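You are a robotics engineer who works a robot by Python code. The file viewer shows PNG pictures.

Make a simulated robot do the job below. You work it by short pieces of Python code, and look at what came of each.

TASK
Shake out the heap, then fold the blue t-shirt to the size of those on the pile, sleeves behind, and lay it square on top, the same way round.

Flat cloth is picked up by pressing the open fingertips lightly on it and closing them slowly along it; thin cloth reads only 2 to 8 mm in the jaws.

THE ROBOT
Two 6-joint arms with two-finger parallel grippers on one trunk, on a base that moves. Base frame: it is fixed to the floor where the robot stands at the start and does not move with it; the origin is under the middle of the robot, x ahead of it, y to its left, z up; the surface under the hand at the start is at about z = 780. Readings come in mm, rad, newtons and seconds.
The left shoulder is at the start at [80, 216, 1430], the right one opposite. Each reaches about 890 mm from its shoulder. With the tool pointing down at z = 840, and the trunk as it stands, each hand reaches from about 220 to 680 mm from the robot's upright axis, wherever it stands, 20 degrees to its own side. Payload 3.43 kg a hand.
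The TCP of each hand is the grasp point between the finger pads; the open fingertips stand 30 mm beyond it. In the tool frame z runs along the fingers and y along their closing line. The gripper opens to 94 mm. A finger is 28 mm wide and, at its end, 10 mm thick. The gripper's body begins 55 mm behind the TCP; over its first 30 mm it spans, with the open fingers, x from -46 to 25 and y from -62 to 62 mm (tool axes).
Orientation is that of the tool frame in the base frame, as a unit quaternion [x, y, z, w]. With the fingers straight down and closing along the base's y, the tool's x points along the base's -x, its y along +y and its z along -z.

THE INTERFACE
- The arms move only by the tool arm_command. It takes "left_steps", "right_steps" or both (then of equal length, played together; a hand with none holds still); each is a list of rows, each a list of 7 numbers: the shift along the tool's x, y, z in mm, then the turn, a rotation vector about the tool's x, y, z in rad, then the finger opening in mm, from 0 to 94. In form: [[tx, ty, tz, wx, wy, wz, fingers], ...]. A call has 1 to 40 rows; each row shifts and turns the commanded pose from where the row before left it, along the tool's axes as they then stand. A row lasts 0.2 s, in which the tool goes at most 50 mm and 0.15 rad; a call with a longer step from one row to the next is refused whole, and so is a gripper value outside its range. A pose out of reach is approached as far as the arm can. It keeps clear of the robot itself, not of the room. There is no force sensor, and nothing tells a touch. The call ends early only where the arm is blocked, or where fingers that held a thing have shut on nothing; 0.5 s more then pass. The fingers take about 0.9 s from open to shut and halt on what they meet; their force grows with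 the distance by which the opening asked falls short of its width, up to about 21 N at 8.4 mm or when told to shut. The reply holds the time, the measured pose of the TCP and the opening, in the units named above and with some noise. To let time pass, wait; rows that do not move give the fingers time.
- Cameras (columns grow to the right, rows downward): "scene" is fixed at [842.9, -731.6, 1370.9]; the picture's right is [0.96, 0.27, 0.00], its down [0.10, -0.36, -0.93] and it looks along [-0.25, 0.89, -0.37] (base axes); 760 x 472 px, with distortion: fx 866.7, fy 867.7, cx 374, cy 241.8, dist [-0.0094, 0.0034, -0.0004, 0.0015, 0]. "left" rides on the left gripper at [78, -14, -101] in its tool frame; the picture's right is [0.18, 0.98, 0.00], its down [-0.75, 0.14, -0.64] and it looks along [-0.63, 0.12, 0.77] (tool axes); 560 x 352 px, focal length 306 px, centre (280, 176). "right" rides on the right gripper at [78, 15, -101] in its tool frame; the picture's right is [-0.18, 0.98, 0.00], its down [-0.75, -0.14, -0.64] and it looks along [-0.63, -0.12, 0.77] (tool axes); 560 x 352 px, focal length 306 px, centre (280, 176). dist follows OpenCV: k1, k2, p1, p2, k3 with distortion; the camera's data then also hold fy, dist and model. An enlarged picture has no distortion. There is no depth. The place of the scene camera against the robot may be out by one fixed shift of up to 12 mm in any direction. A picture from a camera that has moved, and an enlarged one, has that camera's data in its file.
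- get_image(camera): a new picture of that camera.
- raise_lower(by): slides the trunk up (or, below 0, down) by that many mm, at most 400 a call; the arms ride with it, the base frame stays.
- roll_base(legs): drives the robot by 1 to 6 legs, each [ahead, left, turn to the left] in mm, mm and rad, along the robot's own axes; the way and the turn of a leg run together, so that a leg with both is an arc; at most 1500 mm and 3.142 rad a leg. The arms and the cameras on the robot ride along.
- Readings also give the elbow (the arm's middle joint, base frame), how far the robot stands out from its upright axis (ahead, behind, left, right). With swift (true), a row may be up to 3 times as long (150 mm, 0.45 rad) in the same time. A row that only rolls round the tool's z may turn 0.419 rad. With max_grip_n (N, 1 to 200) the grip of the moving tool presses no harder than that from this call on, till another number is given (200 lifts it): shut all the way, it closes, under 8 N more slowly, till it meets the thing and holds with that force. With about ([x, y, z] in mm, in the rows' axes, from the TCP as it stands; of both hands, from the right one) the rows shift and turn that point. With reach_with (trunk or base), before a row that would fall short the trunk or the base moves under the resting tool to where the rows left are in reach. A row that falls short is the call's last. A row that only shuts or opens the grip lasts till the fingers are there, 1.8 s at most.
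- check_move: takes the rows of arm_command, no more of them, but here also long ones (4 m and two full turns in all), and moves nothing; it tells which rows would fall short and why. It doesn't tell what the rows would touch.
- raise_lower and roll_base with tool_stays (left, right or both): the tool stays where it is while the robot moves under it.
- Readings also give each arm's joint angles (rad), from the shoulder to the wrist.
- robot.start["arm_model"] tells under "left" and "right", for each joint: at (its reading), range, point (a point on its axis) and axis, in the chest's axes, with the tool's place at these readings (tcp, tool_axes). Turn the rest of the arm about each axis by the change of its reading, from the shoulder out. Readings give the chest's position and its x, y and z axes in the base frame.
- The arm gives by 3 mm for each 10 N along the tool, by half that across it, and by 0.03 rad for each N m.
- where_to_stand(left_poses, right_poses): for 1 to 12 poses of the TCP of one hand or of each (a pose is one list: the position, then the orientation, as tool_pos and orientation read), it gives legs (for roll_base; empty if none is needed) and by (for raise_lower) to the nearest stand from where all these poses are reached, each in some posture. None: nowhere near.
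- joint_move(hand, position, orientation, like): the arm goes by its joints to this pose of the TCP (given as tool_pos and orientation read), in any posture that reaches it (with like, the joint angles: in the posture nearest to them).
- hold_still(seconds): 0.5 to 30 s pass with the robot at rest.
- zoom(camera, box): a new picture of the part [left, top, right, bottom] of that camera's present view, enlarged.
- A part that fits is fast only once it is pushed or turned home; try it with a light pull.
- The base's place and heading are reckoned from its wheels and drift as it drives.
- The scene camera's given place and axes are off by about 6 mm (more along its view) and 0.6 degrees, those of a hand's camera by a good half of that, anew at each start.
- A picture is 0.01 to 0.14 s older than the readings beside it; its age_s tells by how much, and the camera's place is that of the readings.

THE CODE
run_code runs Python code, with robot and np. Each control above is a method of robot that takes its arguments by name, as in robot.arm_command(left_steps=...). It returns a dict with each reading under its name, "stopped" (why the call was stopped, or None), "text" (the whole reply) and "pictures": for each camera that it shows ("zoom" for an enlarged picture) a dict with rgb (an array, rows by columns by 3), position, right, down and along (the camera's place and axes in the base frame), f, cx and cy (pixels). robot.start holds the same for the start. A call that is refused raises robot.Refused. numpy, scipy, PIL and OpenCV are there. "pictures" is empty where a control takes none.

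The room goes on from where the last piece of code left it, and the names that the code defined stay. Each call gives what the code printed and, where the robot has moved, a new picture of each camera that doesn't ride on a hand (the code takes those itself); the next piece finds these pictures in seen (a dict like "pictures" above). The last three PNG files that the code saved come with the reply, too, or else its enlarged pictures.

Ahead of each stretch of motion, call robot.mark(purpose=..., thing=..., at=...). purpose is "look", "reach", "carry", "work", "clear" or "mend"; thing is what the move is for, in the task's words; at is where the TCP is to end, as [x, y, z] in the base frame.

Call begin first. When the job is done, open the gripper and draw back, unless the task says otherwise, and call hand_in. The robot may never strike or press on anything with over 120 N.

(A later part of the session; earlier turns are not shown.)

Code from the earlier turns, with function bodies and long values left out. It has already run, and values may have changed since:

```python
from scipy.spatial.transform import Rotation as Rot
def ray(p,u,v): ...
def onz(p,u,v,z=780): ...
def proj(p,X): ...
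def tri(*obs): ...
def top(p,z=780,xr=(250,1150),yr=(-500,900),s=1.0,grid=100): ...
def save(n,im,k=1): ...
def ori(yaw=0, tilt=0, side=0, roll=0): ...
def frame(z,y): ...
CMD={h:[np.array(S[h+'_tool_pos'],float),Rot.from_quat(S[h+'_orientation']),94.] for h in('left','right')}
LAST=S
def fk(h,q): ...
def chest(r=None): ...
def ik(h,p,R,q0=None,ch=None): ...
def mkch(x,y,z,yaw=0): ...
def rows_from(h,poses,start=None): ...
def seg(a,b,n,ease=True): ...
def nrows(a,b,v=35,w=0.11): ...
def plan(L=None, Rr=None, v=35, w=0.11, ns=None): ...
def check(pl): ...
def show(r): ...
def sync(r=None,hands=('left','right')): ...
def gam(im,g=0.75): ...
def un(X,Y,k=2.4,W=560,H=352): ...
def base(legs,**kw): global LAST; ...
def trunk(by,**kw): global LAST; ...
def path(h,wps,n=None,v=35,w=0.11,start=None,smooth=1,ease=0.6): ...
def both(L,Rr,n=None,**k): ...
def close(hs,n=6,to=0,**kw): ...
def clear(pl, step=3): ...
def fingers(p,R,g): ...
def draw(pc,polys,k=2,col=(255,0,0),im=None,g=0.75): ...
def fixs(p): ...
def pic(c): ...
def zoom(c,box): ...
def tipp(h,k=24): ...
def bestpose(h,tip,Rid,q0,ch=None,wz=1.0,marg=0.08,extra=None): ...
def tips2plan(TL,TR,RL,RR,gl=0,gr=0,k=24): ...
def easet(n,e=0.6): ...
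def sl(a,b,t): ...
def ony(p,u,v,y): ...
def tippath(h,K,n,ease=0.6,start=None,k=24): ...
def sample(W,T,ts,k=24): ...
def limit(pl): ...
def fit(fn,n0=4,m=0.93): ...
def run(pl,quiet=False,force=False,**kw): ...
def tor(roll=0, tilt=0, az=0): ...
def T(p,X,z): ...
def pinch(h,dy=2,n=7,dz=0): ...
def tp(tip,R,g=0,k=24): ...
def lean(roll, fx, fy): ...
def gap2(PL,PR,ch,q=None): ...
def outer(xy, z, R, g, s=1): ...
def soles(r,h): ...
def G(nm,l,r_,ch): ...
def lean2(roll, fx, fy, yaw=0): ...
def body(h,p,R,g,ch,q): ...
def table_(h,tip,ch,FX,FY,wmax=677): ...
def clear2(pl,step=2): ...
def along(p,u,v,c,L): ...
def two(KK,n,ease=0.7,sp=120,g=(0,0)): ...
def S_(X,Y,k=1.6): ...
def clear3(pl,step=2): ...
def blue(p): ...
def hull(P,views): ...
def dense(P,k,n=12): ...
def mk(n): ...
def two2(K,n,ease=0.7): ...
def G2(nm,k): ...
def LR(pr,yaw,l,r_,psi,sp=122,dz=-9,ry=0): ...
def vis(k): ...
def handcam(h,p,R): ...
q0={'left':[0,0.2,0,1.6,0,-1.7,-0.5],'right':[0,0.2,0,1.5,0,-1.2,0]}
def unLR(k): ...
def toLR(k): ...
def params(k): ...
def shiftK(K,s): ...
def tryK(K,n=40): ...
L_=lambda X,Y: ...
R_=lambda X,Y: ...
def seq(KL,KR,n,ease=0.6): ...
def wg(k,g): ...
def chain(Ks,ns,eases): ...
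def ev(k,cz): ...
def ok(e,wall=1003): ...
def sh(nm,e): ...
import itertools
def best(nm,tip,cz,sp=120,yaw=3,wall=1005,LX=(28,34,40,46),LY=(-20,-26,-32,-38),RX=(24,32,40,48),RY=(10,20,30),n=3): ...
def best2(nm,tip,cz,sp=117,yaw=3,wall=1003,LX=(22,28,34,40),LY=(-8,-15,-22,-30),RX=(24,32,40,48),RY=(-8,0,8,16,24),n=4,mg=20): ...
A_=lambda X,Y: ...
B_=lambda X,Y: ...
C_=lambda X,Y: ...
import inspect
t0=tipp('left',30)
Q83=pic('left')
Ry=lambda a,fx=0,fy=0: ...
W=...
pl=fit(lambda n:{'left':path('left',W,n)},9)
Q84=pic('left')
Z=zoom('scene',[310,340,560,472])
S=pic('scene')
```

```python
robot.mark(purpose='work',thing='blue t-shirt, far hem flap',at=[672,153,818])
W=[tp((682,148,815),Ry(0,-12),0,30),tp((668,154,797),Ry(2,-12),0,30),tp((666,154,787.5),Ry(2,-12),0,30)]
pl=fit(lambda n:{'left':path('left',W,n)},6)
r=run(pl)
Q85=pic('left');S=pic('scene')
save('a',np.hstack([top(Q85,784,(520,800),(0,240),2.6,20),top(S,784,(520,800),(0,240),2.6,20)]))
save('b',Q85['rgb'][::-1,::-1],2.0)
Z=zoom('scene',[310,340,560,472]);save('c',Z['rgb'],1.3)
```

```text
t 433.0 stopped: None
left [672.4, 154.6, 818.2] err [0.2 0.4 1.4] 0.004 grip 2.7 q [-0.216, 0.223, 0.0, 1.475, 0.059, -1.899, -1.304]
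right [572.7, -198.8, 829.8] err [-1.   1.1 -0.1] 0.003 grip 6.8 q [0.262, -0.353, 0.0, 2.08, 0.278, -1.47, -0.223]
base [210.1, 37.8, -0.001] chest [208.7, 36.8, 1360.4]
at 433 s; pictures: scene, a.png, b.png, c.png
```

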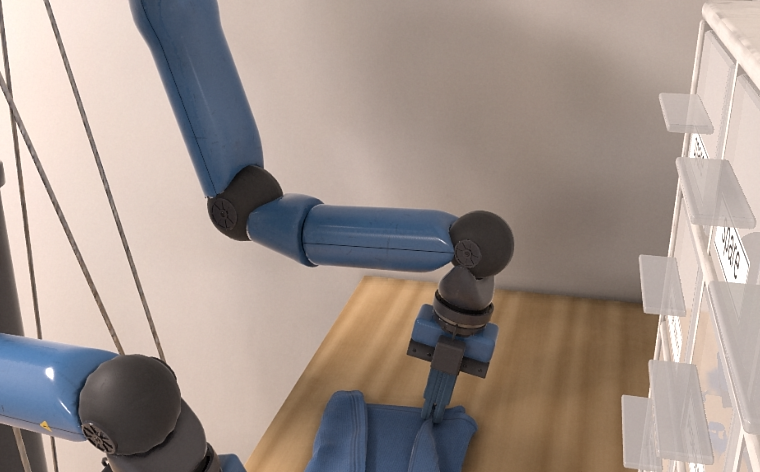

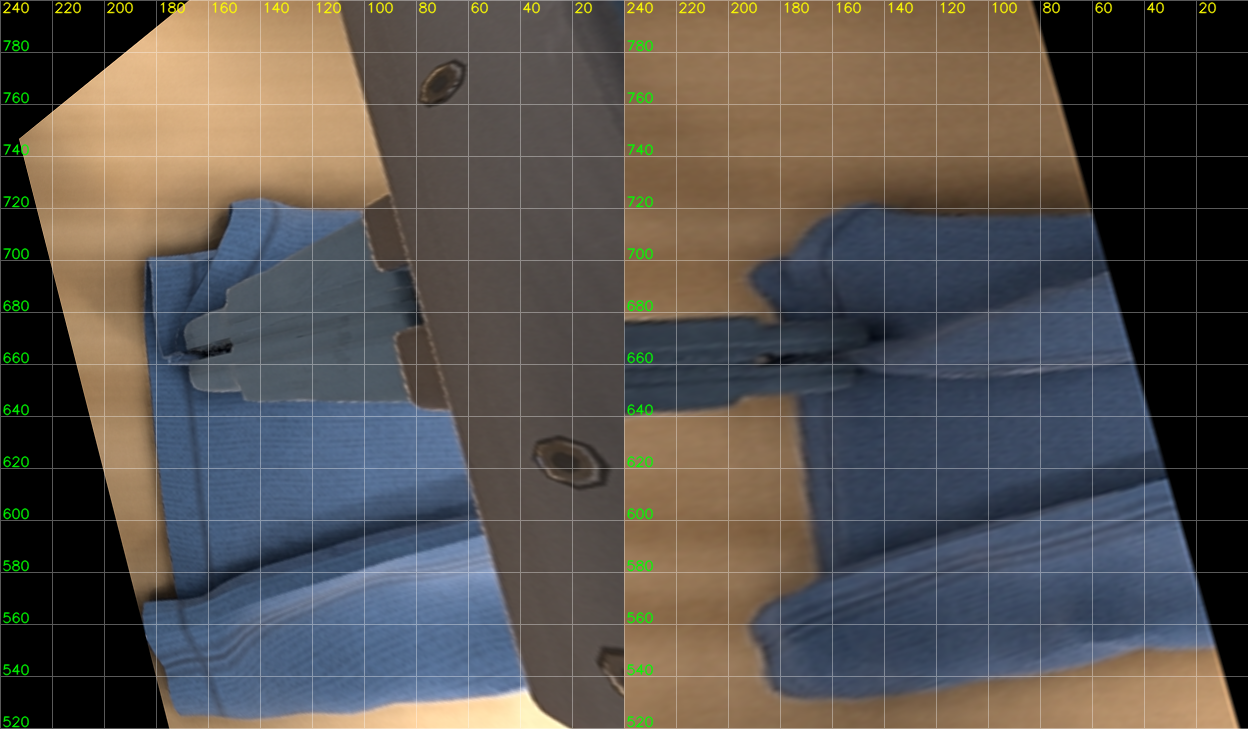

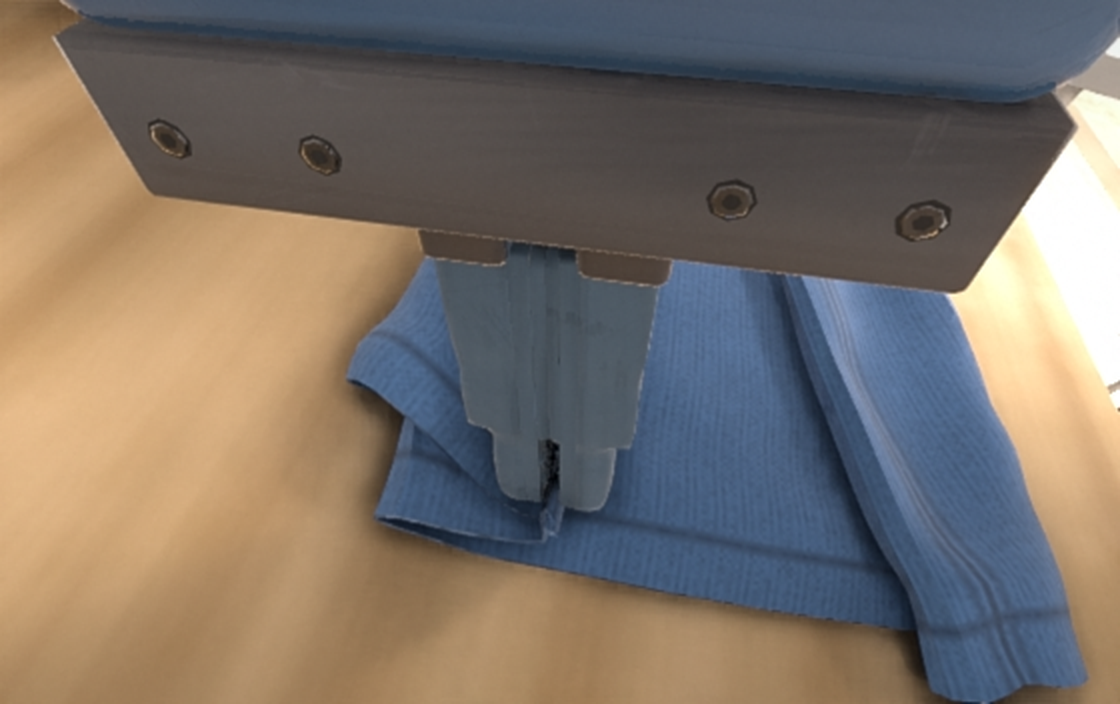

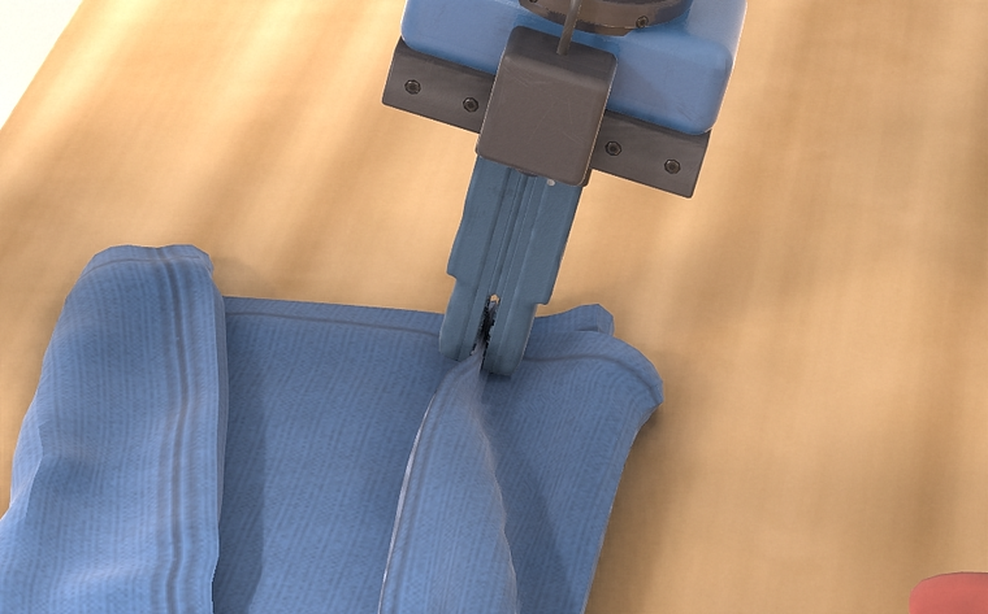

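```python
robot.mark(purpose='clear',thing='blue t-shirt, far hem flap',at=[668,150,860])
R0=CMD['left'][1]
pl={'left':path('left',[tp((662,154,790),R0,14,30)],3)+[list(tp((660,154,797),R0,18,30))]}
W=[tp((662,150,830),Ry(0,-8),26,30),tp((690,60,880),lean(-120,6,-8),40,30),tp((712,-60,890),lean(-160,16,-18),44,30)]
st=pl['left'][-1]
pl=fit(lambda n:{'left':pl['left'][:4]+path('left',W,n,start=st)},8)
n=len(pl['left']);print(n)
clear2({'left':pl['left'],'right':[CMD['right']]*n},3)
r=run(pl)
Q86={c:pic(c) for c in ['scene','left','right']}
save('a',Q86['left']['rgb'][::-1,::-1],2.4)
save('b',np.hstack([top(Q86['left'],790,(500,820),(-300,220),1.6,20)]))
Z=zoom('scene',[310,340,560,472]);save('c',Z['rgb'],1.3)
```

```text
33
gaps [282. 279. 276. 273. 267. 254. 238. 198. 164. 124.  87.  73.] xmax 793 ymin -288 err 127.9 0.0 wdL 554
Traceback (most recent call last):
  File "code230", line 9, in <module>
    r=run(pl)
  File "code38", line 10, in run
    if 'every row is in reach' not in t: raise RuntimeError(t)
                                         ^^^^^^^^^^^^^^^^^^^^^
RuntimeError: left hand would fall short: row 15, 24, 25, 26, 27, 28, 29, 30, 31, 32, 33 (row 15: joint 5 at its end (1 is at the shoulder); short by 3.0 mm and 0.07 rad; another posture of the arm reaches the last pose; with reach_with the robot looks for a place from which the rows are in reach)
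at 433 s; pictures: scene
```

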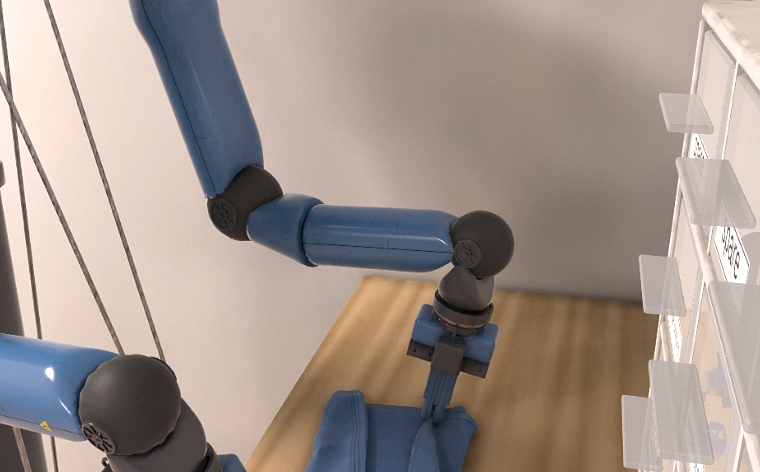

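```python
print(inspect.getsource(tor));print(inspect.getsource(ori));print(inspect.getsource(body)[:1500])
for w in W:
    b=body('left',w[0],w[1],20,chest(),np.array(LAST['left_joints']) if 'left_joints' in LAST else q0['left'])
    print(w[0].round(),w[1].as_matrix().round(2).tolist(),b[0].round(2),b[1])
print([k for k in LAST.keys()])
print(np.round([max(np.linalg.norm(x[:3])/50,np.linalg.norm(x[3:6])/0.15) for x in rows_from('left',pl['left'])],2))
```

```text
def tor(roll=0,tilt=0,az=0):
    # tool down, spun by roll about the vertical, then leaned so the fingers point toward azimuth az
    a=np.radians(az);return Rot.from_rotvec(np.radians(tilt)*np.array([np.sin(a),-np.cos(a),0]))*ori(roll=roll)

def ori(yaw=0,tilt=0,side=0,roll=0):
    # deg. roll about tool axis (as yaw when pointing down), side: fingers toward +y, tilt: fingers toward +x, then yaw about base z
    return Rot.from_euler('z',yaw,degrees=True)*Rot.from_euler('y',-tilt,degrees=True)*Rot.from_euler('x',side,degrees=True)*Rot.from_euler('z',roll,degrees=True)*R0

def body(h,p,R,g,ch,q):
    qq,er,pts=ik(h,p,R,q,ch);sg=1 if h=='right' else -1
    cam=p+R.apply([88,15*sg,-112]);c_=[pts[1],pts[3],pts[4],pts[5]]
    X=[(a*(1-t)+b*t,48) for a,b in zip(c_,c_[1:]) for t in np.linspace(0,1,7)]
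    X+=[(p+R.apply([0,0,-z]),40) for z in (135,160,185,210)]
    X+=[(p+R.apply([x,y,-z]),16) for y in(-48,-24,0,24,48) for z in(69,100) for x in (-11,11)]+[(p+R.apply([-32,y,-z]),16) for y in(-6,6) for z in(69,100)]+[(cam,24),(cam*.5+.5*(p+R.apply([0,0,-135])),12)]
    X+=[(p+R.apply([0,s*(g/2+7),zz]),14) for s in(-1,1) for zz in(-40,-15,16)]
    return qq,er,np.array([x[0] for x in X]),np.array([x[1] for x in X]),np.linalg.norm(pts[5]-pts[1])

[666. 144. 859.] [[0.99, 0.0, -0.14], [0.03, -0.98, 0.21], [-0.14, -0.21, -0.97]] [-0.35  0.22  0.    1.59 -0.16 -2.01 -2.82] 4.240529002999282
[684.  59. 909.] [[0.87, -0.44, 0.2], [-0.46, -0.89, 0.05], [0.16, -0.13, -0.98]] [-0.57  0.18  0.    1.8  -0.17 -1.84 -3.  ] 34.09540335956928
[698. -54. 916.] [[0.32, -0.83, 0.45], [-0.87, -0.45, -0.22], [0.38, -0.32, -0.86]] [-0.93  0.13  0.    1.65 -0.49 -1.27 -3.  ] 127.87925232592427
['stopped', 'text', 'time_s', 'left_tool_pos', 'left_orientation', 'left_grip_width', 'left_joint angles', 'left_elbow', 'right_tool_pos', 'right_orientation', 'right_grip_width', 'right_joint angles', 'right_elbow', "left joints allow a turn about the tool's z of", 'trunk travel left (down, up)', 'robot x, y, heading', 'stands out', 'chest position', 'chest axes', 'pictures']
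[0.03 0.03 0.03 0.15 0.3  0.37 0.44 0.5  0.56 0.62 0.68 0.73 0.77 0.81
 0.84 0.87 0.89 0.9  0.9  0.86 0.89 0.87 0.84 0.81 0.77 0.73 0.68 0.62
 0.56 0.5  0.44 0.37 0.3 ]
at 433 s; pictures: none, as the robot has not moved
```

```python
R0=Rot.from_quat([0,1,0,0])
robot.mark(purpose='clear',thing='blue t-shirt, far hem flap',at=[698,-54,916])
Rc=CMD['left'][1]
p0_=path('left',[tp((662,154,790),Rc,14,30)],2)+[list(tp((660,154,799),Rc,18,30))]
W=[tp((662,150,830),Ry(0,-6),26,30),tp((690,60,880),lean(-120,8,-8),40,30),tp((712,-60,890),lean(-160,16,-18),44,30)]
pl=fit(lambda n:{'left':p0_+path('left',W,n,start=p0_[-1])},8)
n=len(pl['left']);print(n)
clear2({'left':pl['left'],'right':[CMD['right']]*n},3)
r=run(pl)
Q86={c:pic(c) for c in ['scene','left','right']}
save('a',Q86['left']['rgb'][::-1,::-1],2.4)
save('b',np.hstack([top(Q86['left'],790,(500,820),(-300,220),2.2,20)]))
Z=zoom('scene',[310,340,560,472]);save('c',Z['rgb'],1.3)
```

```text
17
gaps [281. 276. 248. 212. 167. 141. 137.] xmax 774 ymin -288 err 0.0 0.0 wdL 553
t 436.8 stopped: None
left [703.3, -50.2, 918.4] err [-0.6  0.7  1. ] 0.002 grip 42.8 q [-0.586, 0.246, 0.0, 1.719, 0.105, -1.559, -2.185]
right [572.7, -198.7, 829.9] err [-1.   1.2 -0. ] 0.003 grip 6.8 q [0.262, -0.353, 0.0, 2.08, 0.278, -1.47, -0.223]
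base [210.1, 37.8, -0.001] chest [208.6, 36.9, 1360.3]
at 437 s; pictures: scene, a.png, b.png, c.png
```

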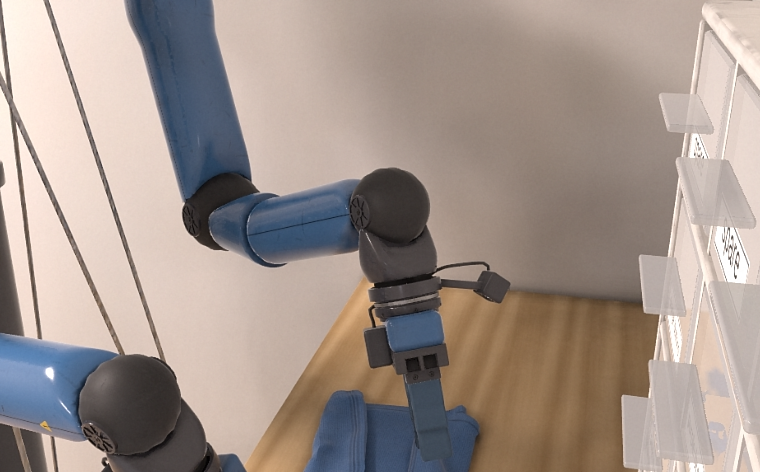

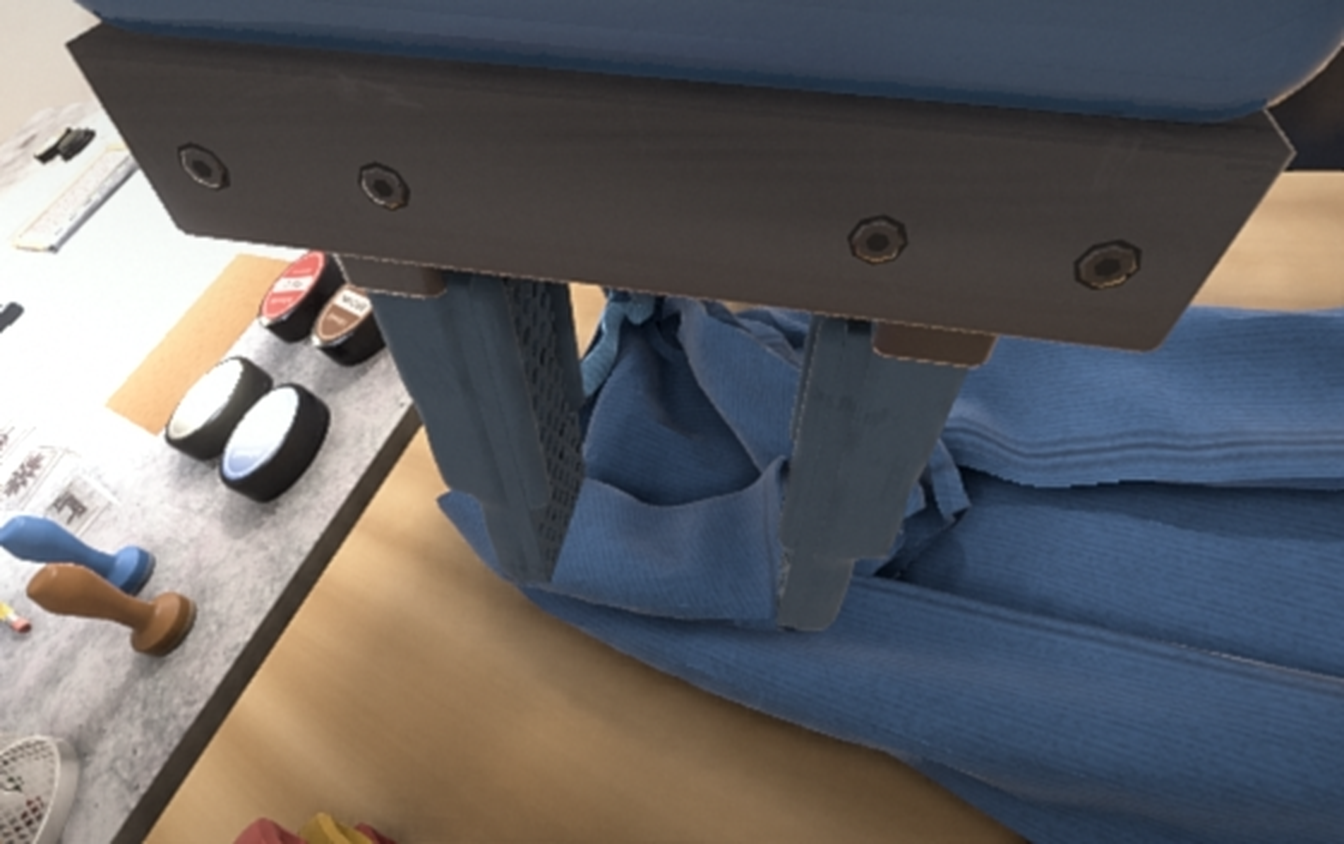

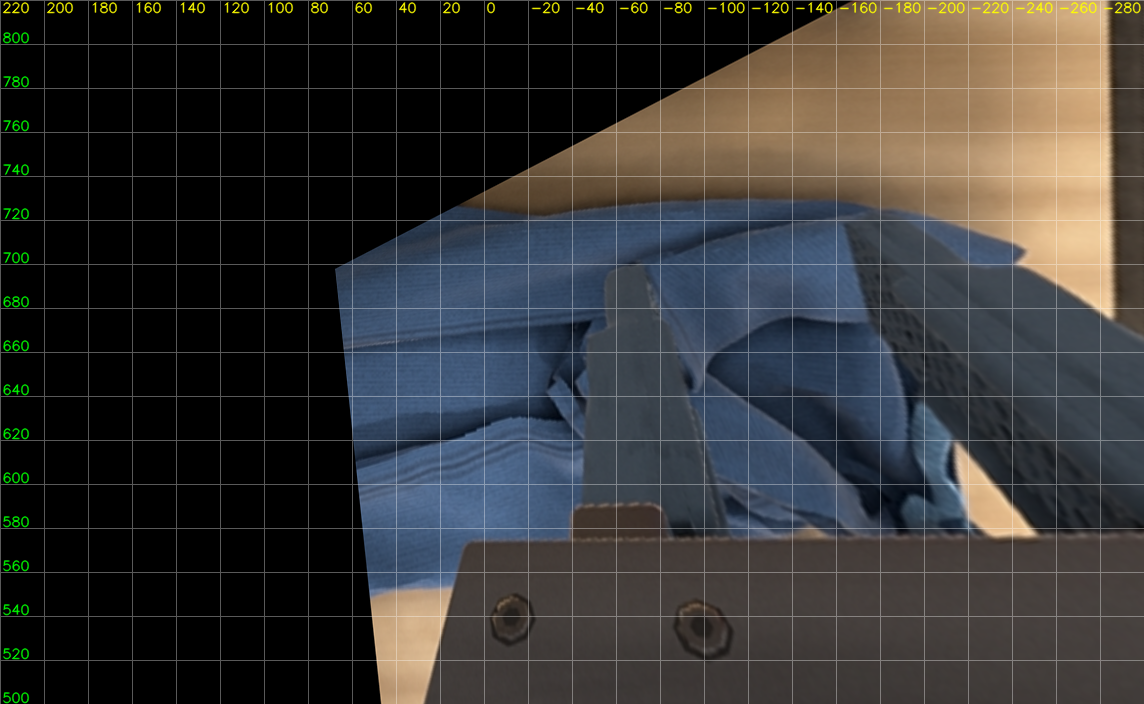

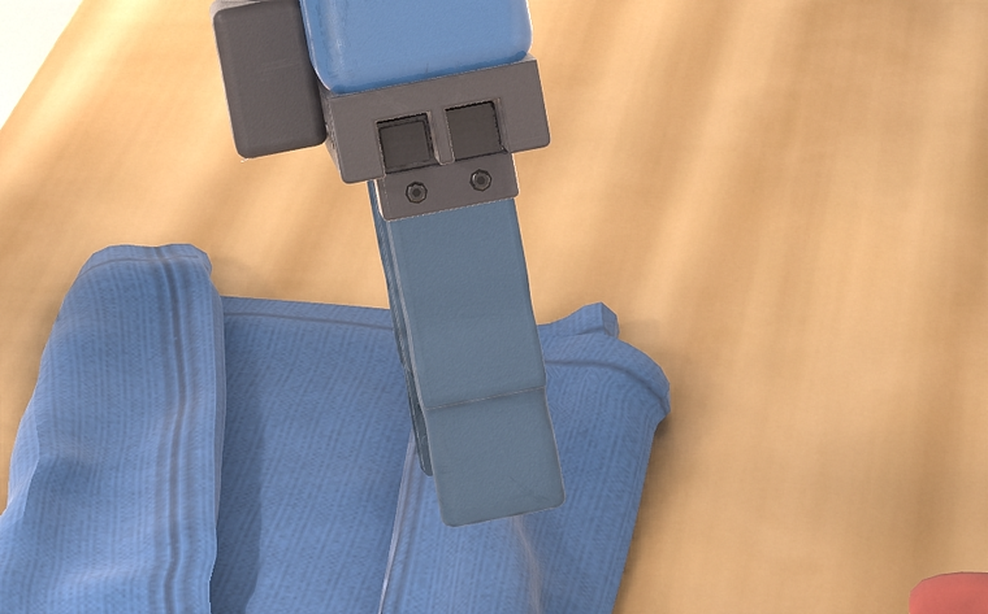

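```python
robot.mark(purpose='reach',thing='blue t-shirt, far shoulder',at=[712,-190,885])
k=tp((722,-196,858),lean2(-180,20,-16),56,30)
G2('hov',(k,CMD['right']))
pl=fit(lambda n:{'left':path('left',[k],n)},5)
n=len(pl['left'])
clear2({'left':pl['left'],'right':[CMD['right']]*n},2)
```

```text
hov      gap  56 xmax  780 zminL  915 zminR  865 yminR -288 err 0.0 0.0 wd 599 411 [-0.83  0.49  0.    1.23 -0.08 -1.29 -2.25] [ 0.26 -0.35  0.    2.08  0.28 -1.48 -0.23]
gaps [122.  79.  56.  56.] xmax 780 ymin -288 err 0.0 0.0 wdL 599
at 437 s; pictures: none, as the robot has not moved
```

```python
r=run(pl)
Q87={c:pic(c) for c in ['scene','left','right']}
save('a',gam(Q87['left']['rgb'][::-1,::-1].copy()),2.4)
save('b',gam(Q87['right']['rgb']),2.0)
save('c',gam(top(Q87['left'],800,(540,800),(-300,-40),3.4,20)))
```

```text
t 438.8 stopped: None
left [711.6, -187.7, 886.7] err [-0.1  0.5  1.6] 0.002 grip 57.1 q [-0.829, 0.49, 0.0, 1.239, -0.082, -1.293, -2.255]
right [572.7, -198.8, 829.8] err [-1.   1.1 -0.1] 0.003 grip 6.8 q [0.262, -0.353, 0.0, 2.08, 0.278, -1.47, -0.223]
base [210.1, 37.8, -0.001] chest [208.7, 36.8, 1360.3]
at 439 s; pictures: scene, a.png, b.png, c.png
```

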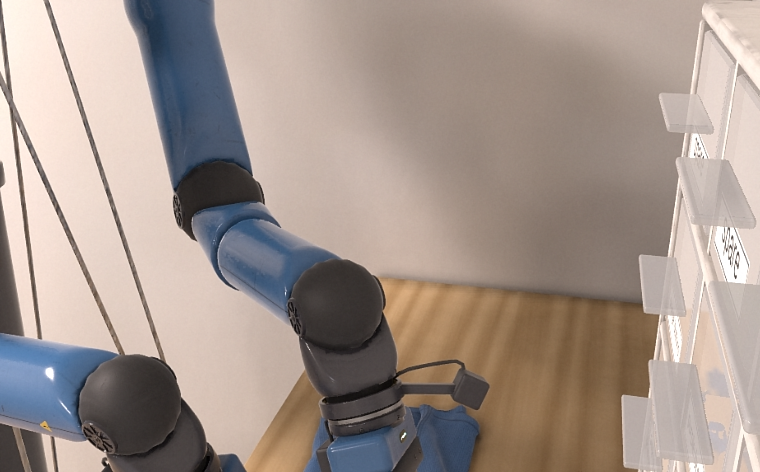

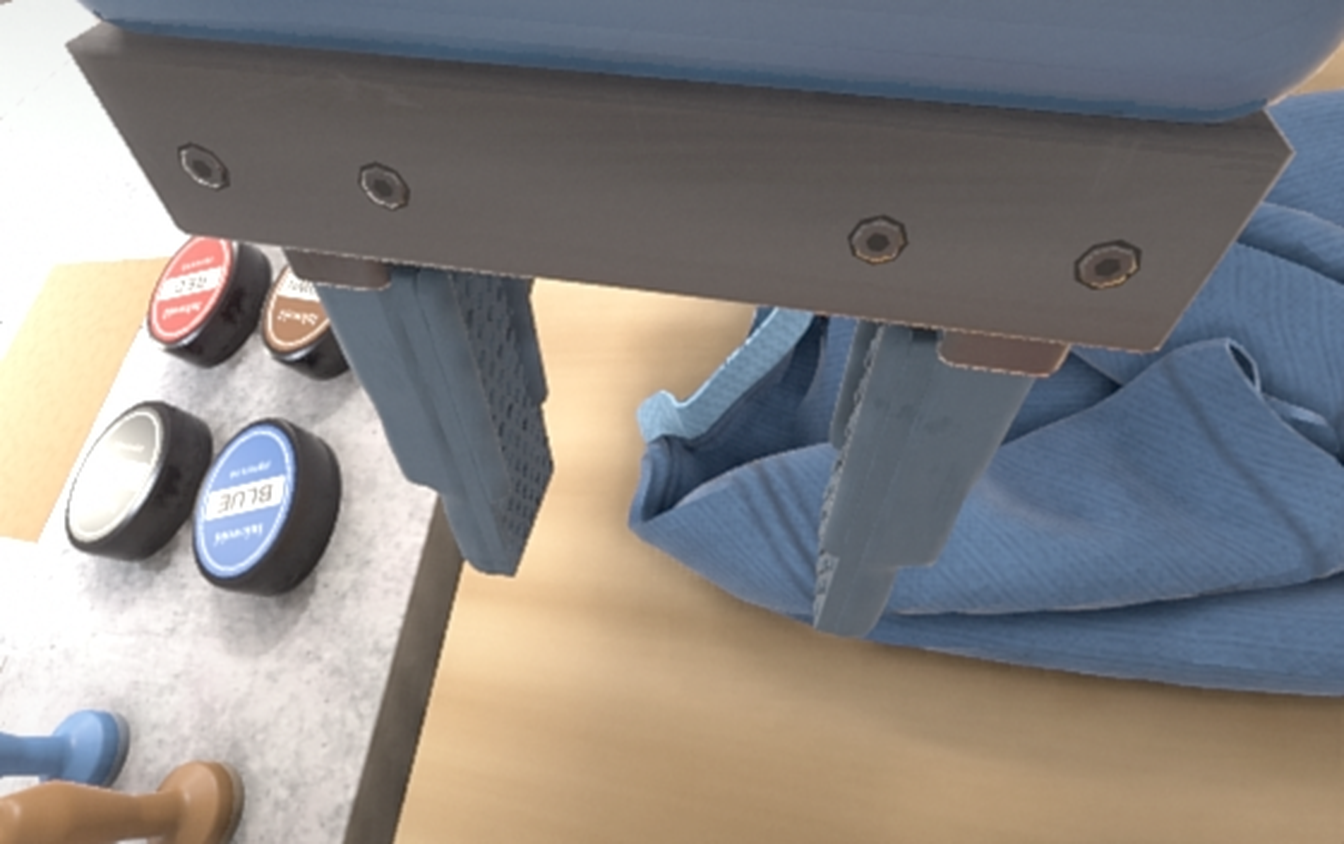

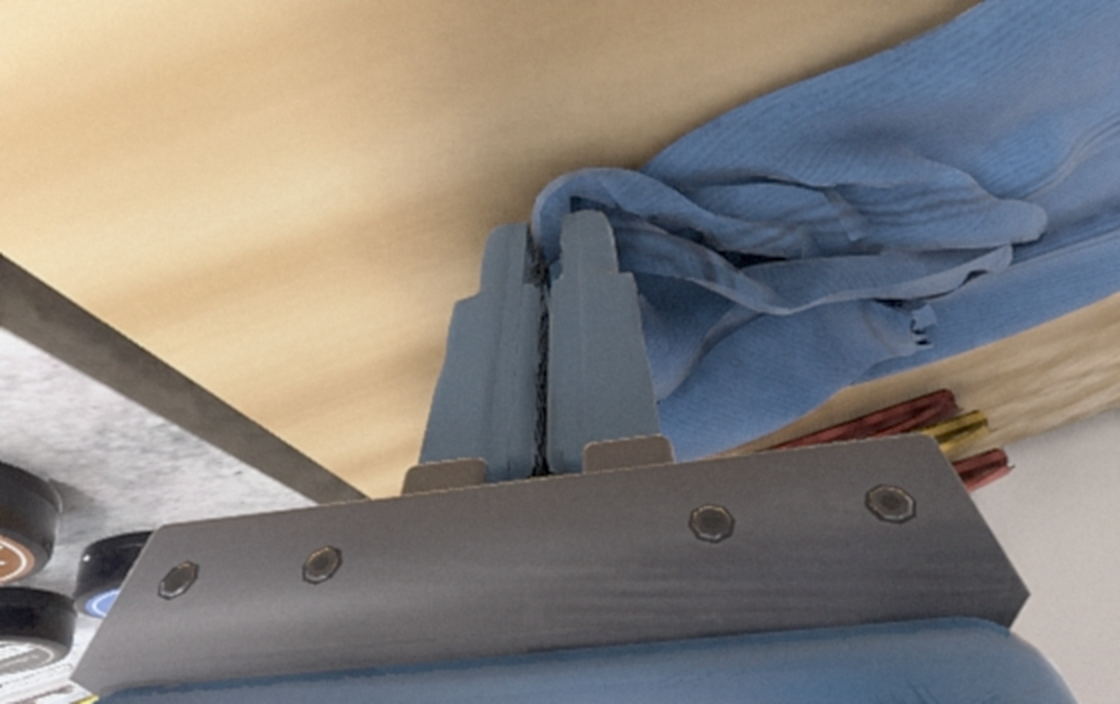

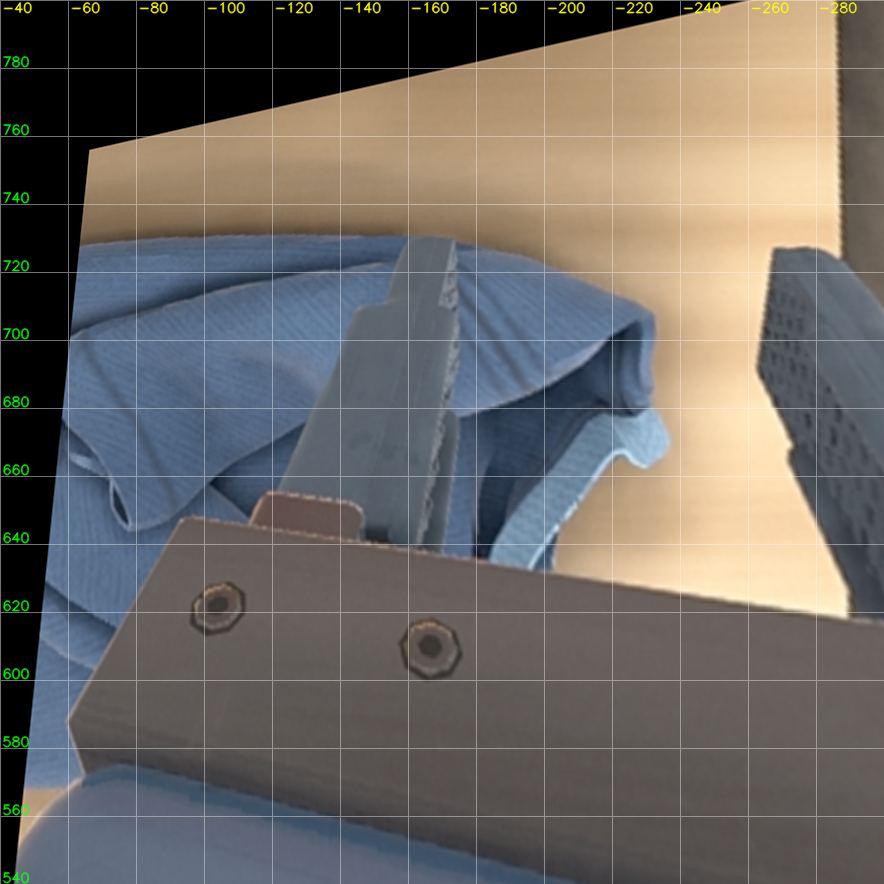

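```python
A=Q86['left'];B=Q87['left']
print(tri((A,*un(440,496)),(B,*un(630,525))))
print(tri((A,*un(785,458)),(B,*un(1232,342))))
for z in (782,795,805,815): print(z,[onz(B,*un(*q),z).round() for q in [(630,525),(650,445),(650,410),(745,468),(830,620),(830,445)]])
```

```text
(array([ 706.81649565, -230.87280952,  802.1732395 ]), [0.6356002616002634, 0.6356002616002415])
(array([653.23187391, -81.79472862, 815.44707899]), [0.23161346192566803, 0.23161346192565735])
782 [array([ 703., -240.,  782.]), array([ 675., -238.,  782.]), array([ 662., -241.,  782.]), array([ 681., -204.,  782.]), array([ 725., -172.,  782.]), array([ 672., -178.,  782.])]
795 [array([ 706., -234.,  795.]), array([ 679., -233.,  795.]), array([ 667., -235.,  795.]), array([ 685., -200.,  795.]), array([ 726., -170.,  795.]), array([ 676., -175.,  795.])]
805 [array([ 708., -229.,  805.]), array([ 683., -228.,  805.]), array([ 671., -230.,  805.]), array([ 688., -197.,  805.]), array([ 727., -169.,  805.]), array([ 680., -174.,  805.])]
815 [array([ 710., -225.,  815.]), array([ 686., -223.,  815.]), array([ 675., -226.,  815.]), array([ 691., -194.,  815.]), array([ 728., -167.,  815.]), array([ 683., -172.,  815.])]
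at 439 s; pictures: none, as the robot has not moved
```

```python
ch=chest();qL=np.array(LAST['left_joint angles']);qR=np.array(LAST['right_joint angles'])
q0['left']=qL.copy();q0['right']=qR.copy()
Ls=[];Rs=[]
for lx,ly in itertools.product((-6,0,6,12,18),(-6,0,4)):
    k=tp((697,-212,780),lean2(-180,lx,ly),50,30);b=body('left',k[0],k[1],50,ch,qL)
    if b[1]<.5: Ls.append(((lx,ly),b))
for rx,ry in itertools.product((18,26,34),(12,20,28,36)):
    k=tp((580,-194,802),lean2(0,rx,ry),0,30);b=body('right',k[0],k[1],8,ch,qR)
    if b[1]<.5: Rs.append(((rx,ry),b))
print([r_ for r_,b in Rs])
for l,a in Ls:
    print(l,round(a[4]),a[0][5].round(2),[int((np.linalg.norm(a[2][:,None]-b[2][None],axis=2)-a[3][:,None]-b[3][None]).min()) for r_,b in Rs])
print([(r_,int((b[2][:-6,2]-b[3][:-6]).min()),int((b[2][:,1]-b[3]).min())) for r_,b in Rs])
```

```text
[(18, 12), (18, 20), (18, 28), (18, 36), (26, 12), (26, 20), (26, 28), (26, 36), (34, 12), (34, 20), (34, 28), (34, 36)]
(6, -6) 679 -1.13 [39, 42, 47, 54, 54, 56, 60, 66, 68, 70, 70, 69]
(12, -6) 668 -1.15 [27, 29, 35, 42, 41, 43, 48, 54, 55, 57, 59, 59]
(12, 0) 683 -1.07 [26, 27, 30, 35, 41, 41, 43, 48, 55, 55, 57, 60]
(18, -6) 659 -1.13 [16, 18, 24, 32, 29, 31, 36, 43, 43, 45, 48, 48]
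(18, 0) 675 -1.13 [13, 15, 18, 24, 29, 29, 31, 36, 43, 43, 45, 49]
[((18, 12), 864, -288), ((18, 20), 854, -318), ((18, 28), 843, -346), ((18, 36), 831, -373), ((26, 12), 858, -285), ((26, 20), 848, -314), ((26, 28), 837, -341), ((26, 36), 825, -366), ((34, 12), 848, -282), ((34, 20), 840, -308), ((34, 28), 830, -333), ((34, 36), 819, -356)]
at 439 s; pictures: none, as the robot has not moved
```

```python
Rl=lean2(-180,11,-5)
k=outer((699,-193),785.5,Rl,52,-1)
print(k[0],(k[0]+Rl.apply([0,31,30])).round(1),(k[0]+Rl.apply([0,-31,30])).round(1))
robot.mark(purpose='reach',thing='blue t-shirt, far shoulder',at=k[0].round().tolist())
pl=fit(lambda n:{'left':path('left',[(k[0]+[2,2,38],lean2(-180,13,-8),52),k],n)},6)
n=len(pl['left'])
clear2({'left':pl['left'],'right':[CMD['right']]*n},2)
r=run(pl);soles(r,'left')
Q88={c:pic(c) for c in ['left','right']}
save('a',gam(Q88['left']['rgb'][::-1,::-1].copy()),2.4)
save('b',gam(Q88['right']['rgb']),2.0)
```

```text
[ 693.27573014 -216.33442876  817.53858189] [ 699.  -249.8  790.9] [ 699.  -188.   785.5]
gaps [51. 37. 29. 28.] xmax 782 ymin -288 err 0.0 0.0 wdL 674
t 440.5 stopped: None
left [693.1, -216.0, 819.5] err [-0.2  0.3  2. ] 0.004 grip 51.1 q [-0.887, 0.766, 0.0, 0.588, -0.103, -1.169, -2.21]
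right [572.6, -198.9, 829.8] err [-1.1  1.  -0.1] 0.003 grip 6.8 q [0.262, -0.353, 0.0, 2.08, 0.278, -1.47, -0.223]
base [210.1, 37.8, -0.001] chest [208.6, 36.7, 1360.4]
left +y sole [ 698.8 -247.9  792.6] -y sole [ 698.7 -189.   787.7]
at 441 s; pictures: scene, a.png, b.png
```

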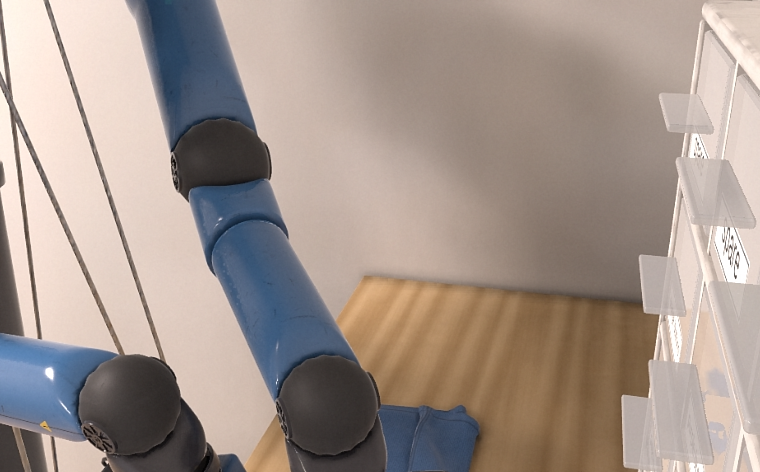

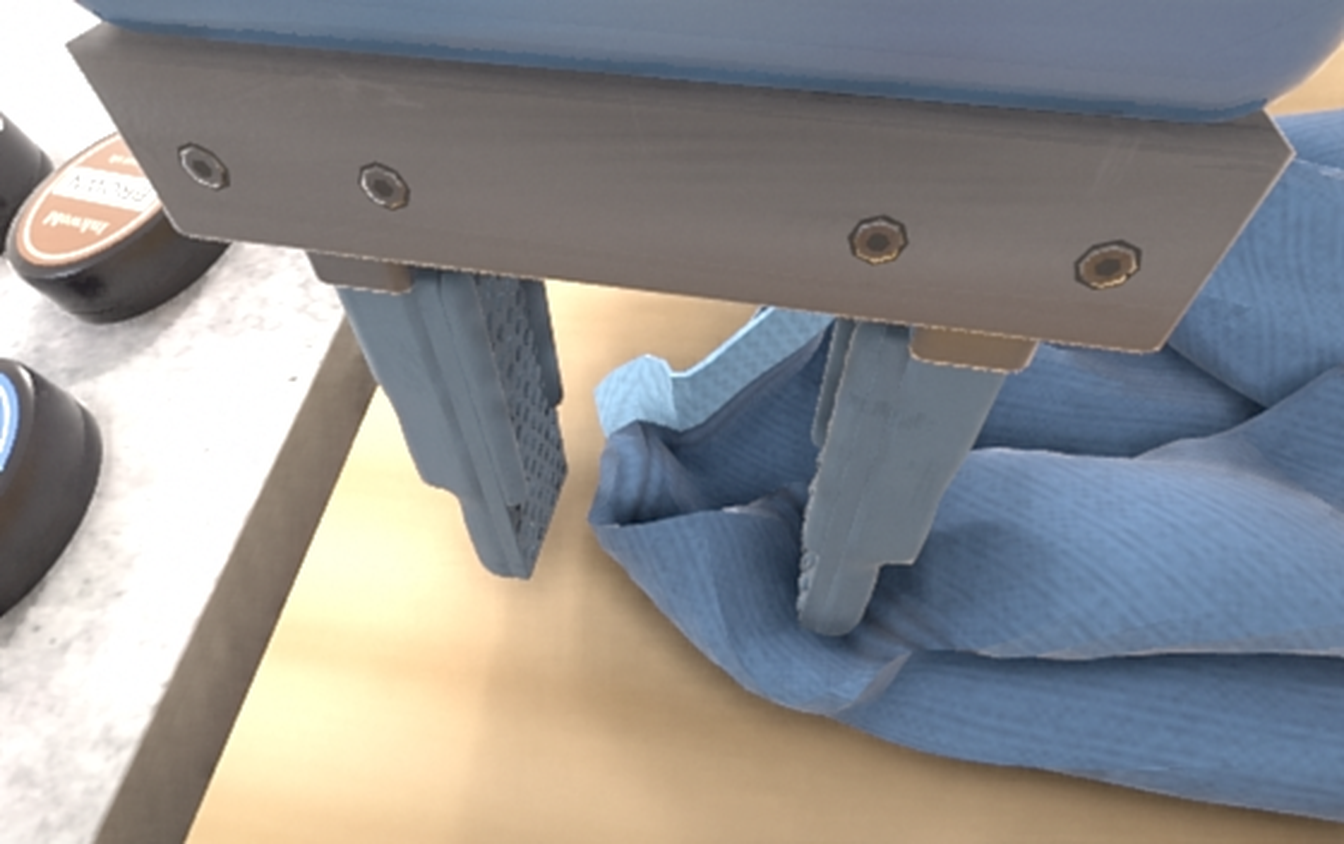

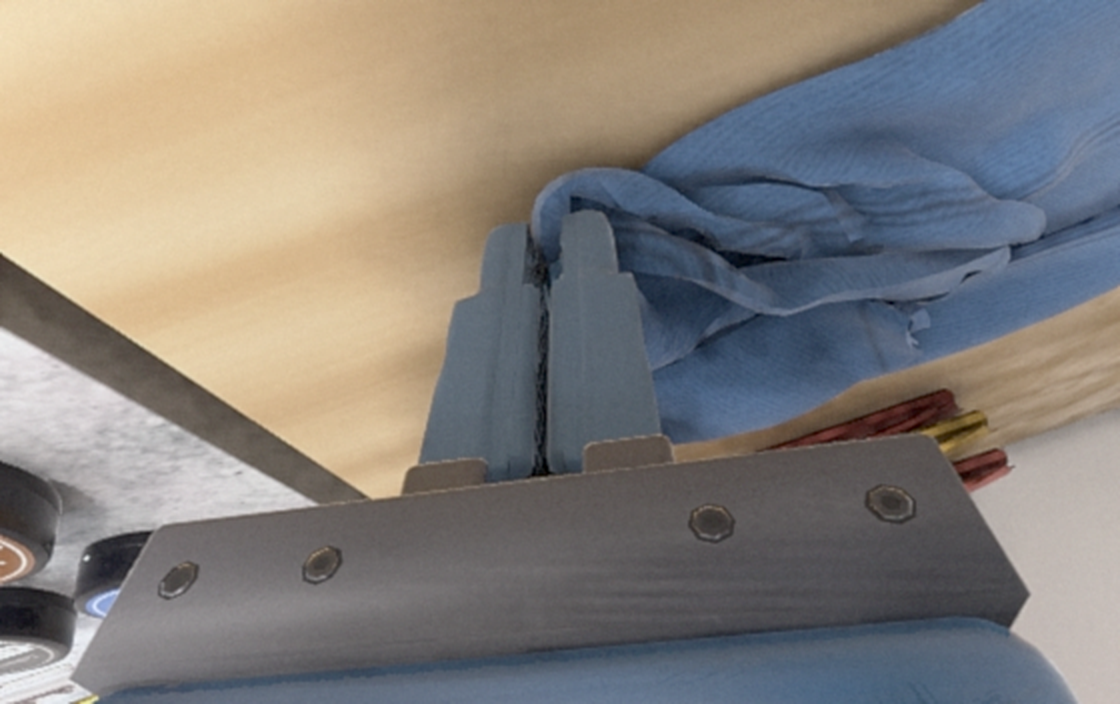

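```python
C=Q88['left']
print(tri((B,*un(630,525)),(C,*un(590,520))),tri((B,*un(655,442)),(C,*un(640,422))))
robot.mark(purpose='reach',thing='blue t-shirt, far shoulder',at=[693,-198,815])
p,Rr,g=CMD['left']
o=[[p+[0,0,-2],Rr,g]]
CMD_sv=list(CMD['left']);CMD['left']=list(o[0]);o+=pinch('left',dy=-20,n=7,dz=0.5);CMD['left']=CMD_sv
print(o[-1][0]+Rr.apply([0,0,30]))
r=run({'left':o});soles(r,'left')
Q89={c:pic(c) for c in ['left','right']}
save('a',gam(Q89['left']['rgb'][::-1,::-1].copy()),2.4)
```

```text
(array([ 710.55166471, -222.38224033,  824.42458733]), [2.2432041095454793, 2.2432041095454442]) (array([ 685.10766843, -222.12380886,  815.23845627]), [0.20002389987934172, 0.20002389987932662])
[ 699.         -198.97716819  784.95871317]
t 442.8 stopped: None
left [692.7, -196.1, 816.9] err [-0.6  0.3  2.6] 0.005 grip 8.3 q [-0.866, 0.677, 0.0, 0.745, -0.096, -1.234, -2.244]
right [572.6, -198.8, 829.9] err [-1.1  1.1 -0. ] 0.003 grip 6.8 q [0.262, -0.353, 0.0, 2.08, 0.278, -1.47, -0.223]
base [210.1, 37.8, -0.001] chest [208.4, 36.8, 1360.4]
left +y sole [ 698.4 -206.7  788.2] -y sole [ 698.5 -190.5  786.9]
at 443 s; pictures: scene, a.png
```

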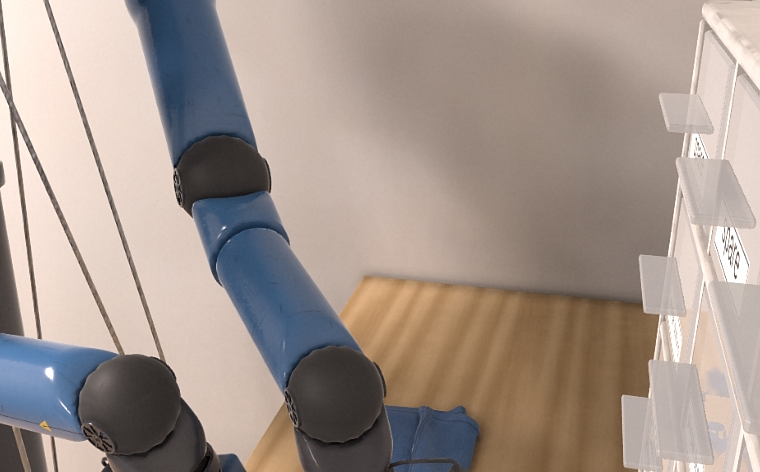

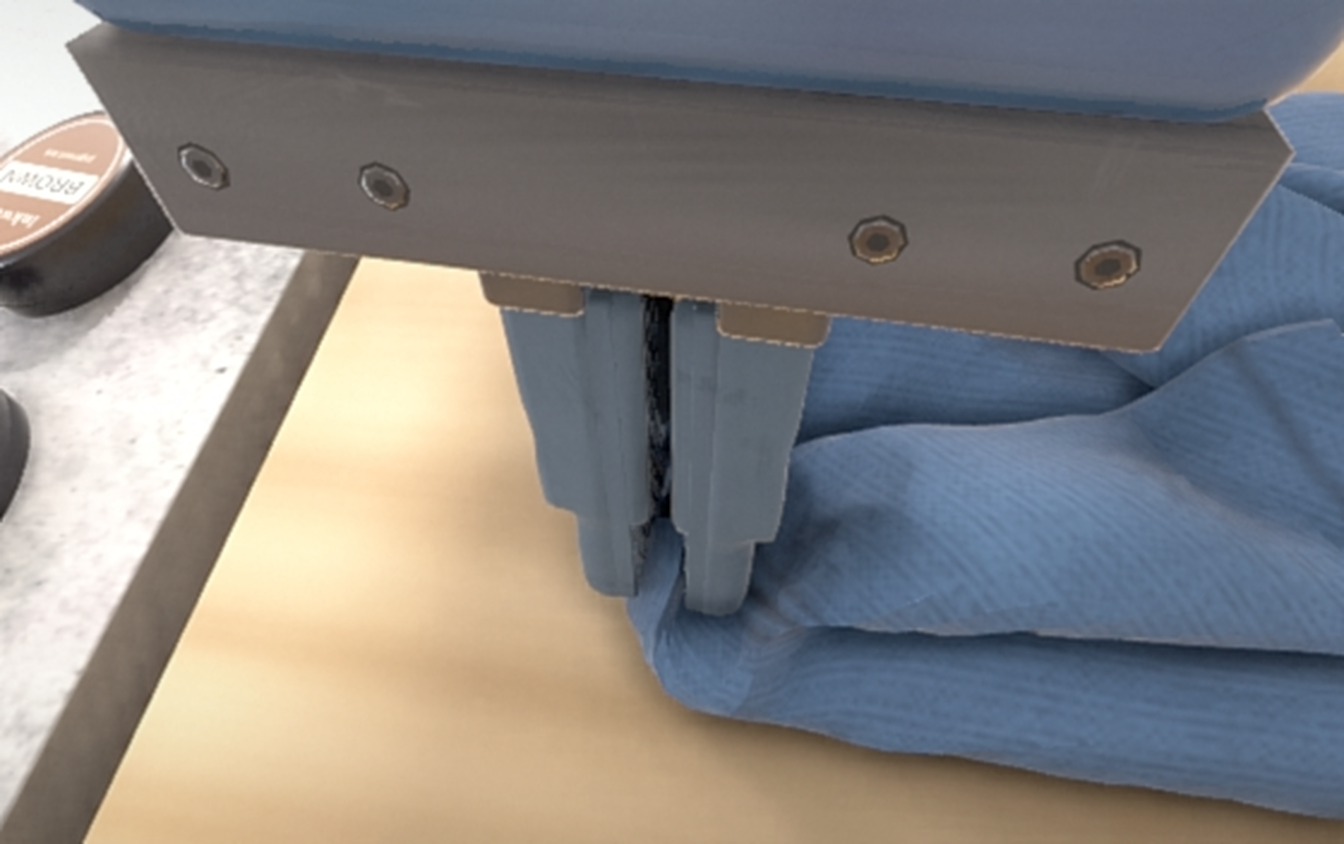

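```python
K0=(tuple(CMD['left']),tuple(CMD['right']))
K1=LR((574,-198,840),0,(16,-12),(20,14),0,sp=130,dz=-4)
K2=LR((572,-196,900),0,(22,-18),(24,16),0,sp=136,dz=0)
K3=LR((572,-186,935),0,(26,-20),(28,16),0,sp=136,dz=0)
for nm,k in (('K1',K1),('K2',K2),('K3',K3)): G2(nm,k)
pl=fit(lambda n:two2([K1,K2,K3],n),9)
print(len(pl['left']));clear2(pl,2)
```

```text
K1       gap  45 xmax  773 zminL  900 zminR  899 yminR -299 err 0.0 0.0 wd 614 376 [-0.85  0.53  0.    1.13 -0.08 -1.32 -2.25] [ 0.33 -0.37  0.    2.2   0.33 -1.56 -0.25]
K2       gap  53 xmax  760 zminL  953 zminR  953 yminR -303 err 0.0 0.0 wd 565 326 [-0.85  0.45  0.    1.42 -0.1  -1.39 -2.23] [ 0.38 -0.38  0.    2.37  0.4  -1.67 -0.22]
K3       gap  54 xmax  749 zminL  982 zminR  965 yminR -291 err 0.0 0.0 wd 534 293 [-0.85  0.41  0.    1.57 -0.13 -1.43 -2.22] [ 0.35 -0.41  0.    2.48  0.4  -1.67 -0.16]
9
gaps [32. 42. 50. 54. 54. 54.] xmax 781 ymin -302 err 0.0 0.0 wdL 654
at 443 s; pictures: none, as the robot has not moved
```

```python
robot.mark(purpose='work',thing='blue t-shirt, half fold',at=K3[0][0].round().tolist())
pl=fit(lambda n:two2([K1,K2,K3],n),11)
r=run(pl)
Q90={c:pic(c) for c in ['scene','left','right']}
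save('a',gam(Q90['left']['rgb'][::-1,::-1].copy()),2.0)
save('b',gam(Q90['right']['rgb']),2.0)
save('c',Q90['scene']['rgb'],1.5)
```

```text
t 445.6 stopped: None
left [694.7, -175.2, 961.0] err [-0.1  1.6  0.7] 0.008 grip 4.1 q [-0.85, 0.405, 0.0, 1.578, -0.124, -1.435, -2.225]
right [557.3, -191.4, 960.6] err [-0.6  1.9  0.1] 0.005 grip 6.7 q [0.339, -0.412, 0.0, 2.489, 0.398, -1.67, -0.154]
base [210.1, 37.8, -0.001] chest [208.7, 36.8, 1360.3]
at 446 s; pictures: scene, a.png, b.png, c.png
```

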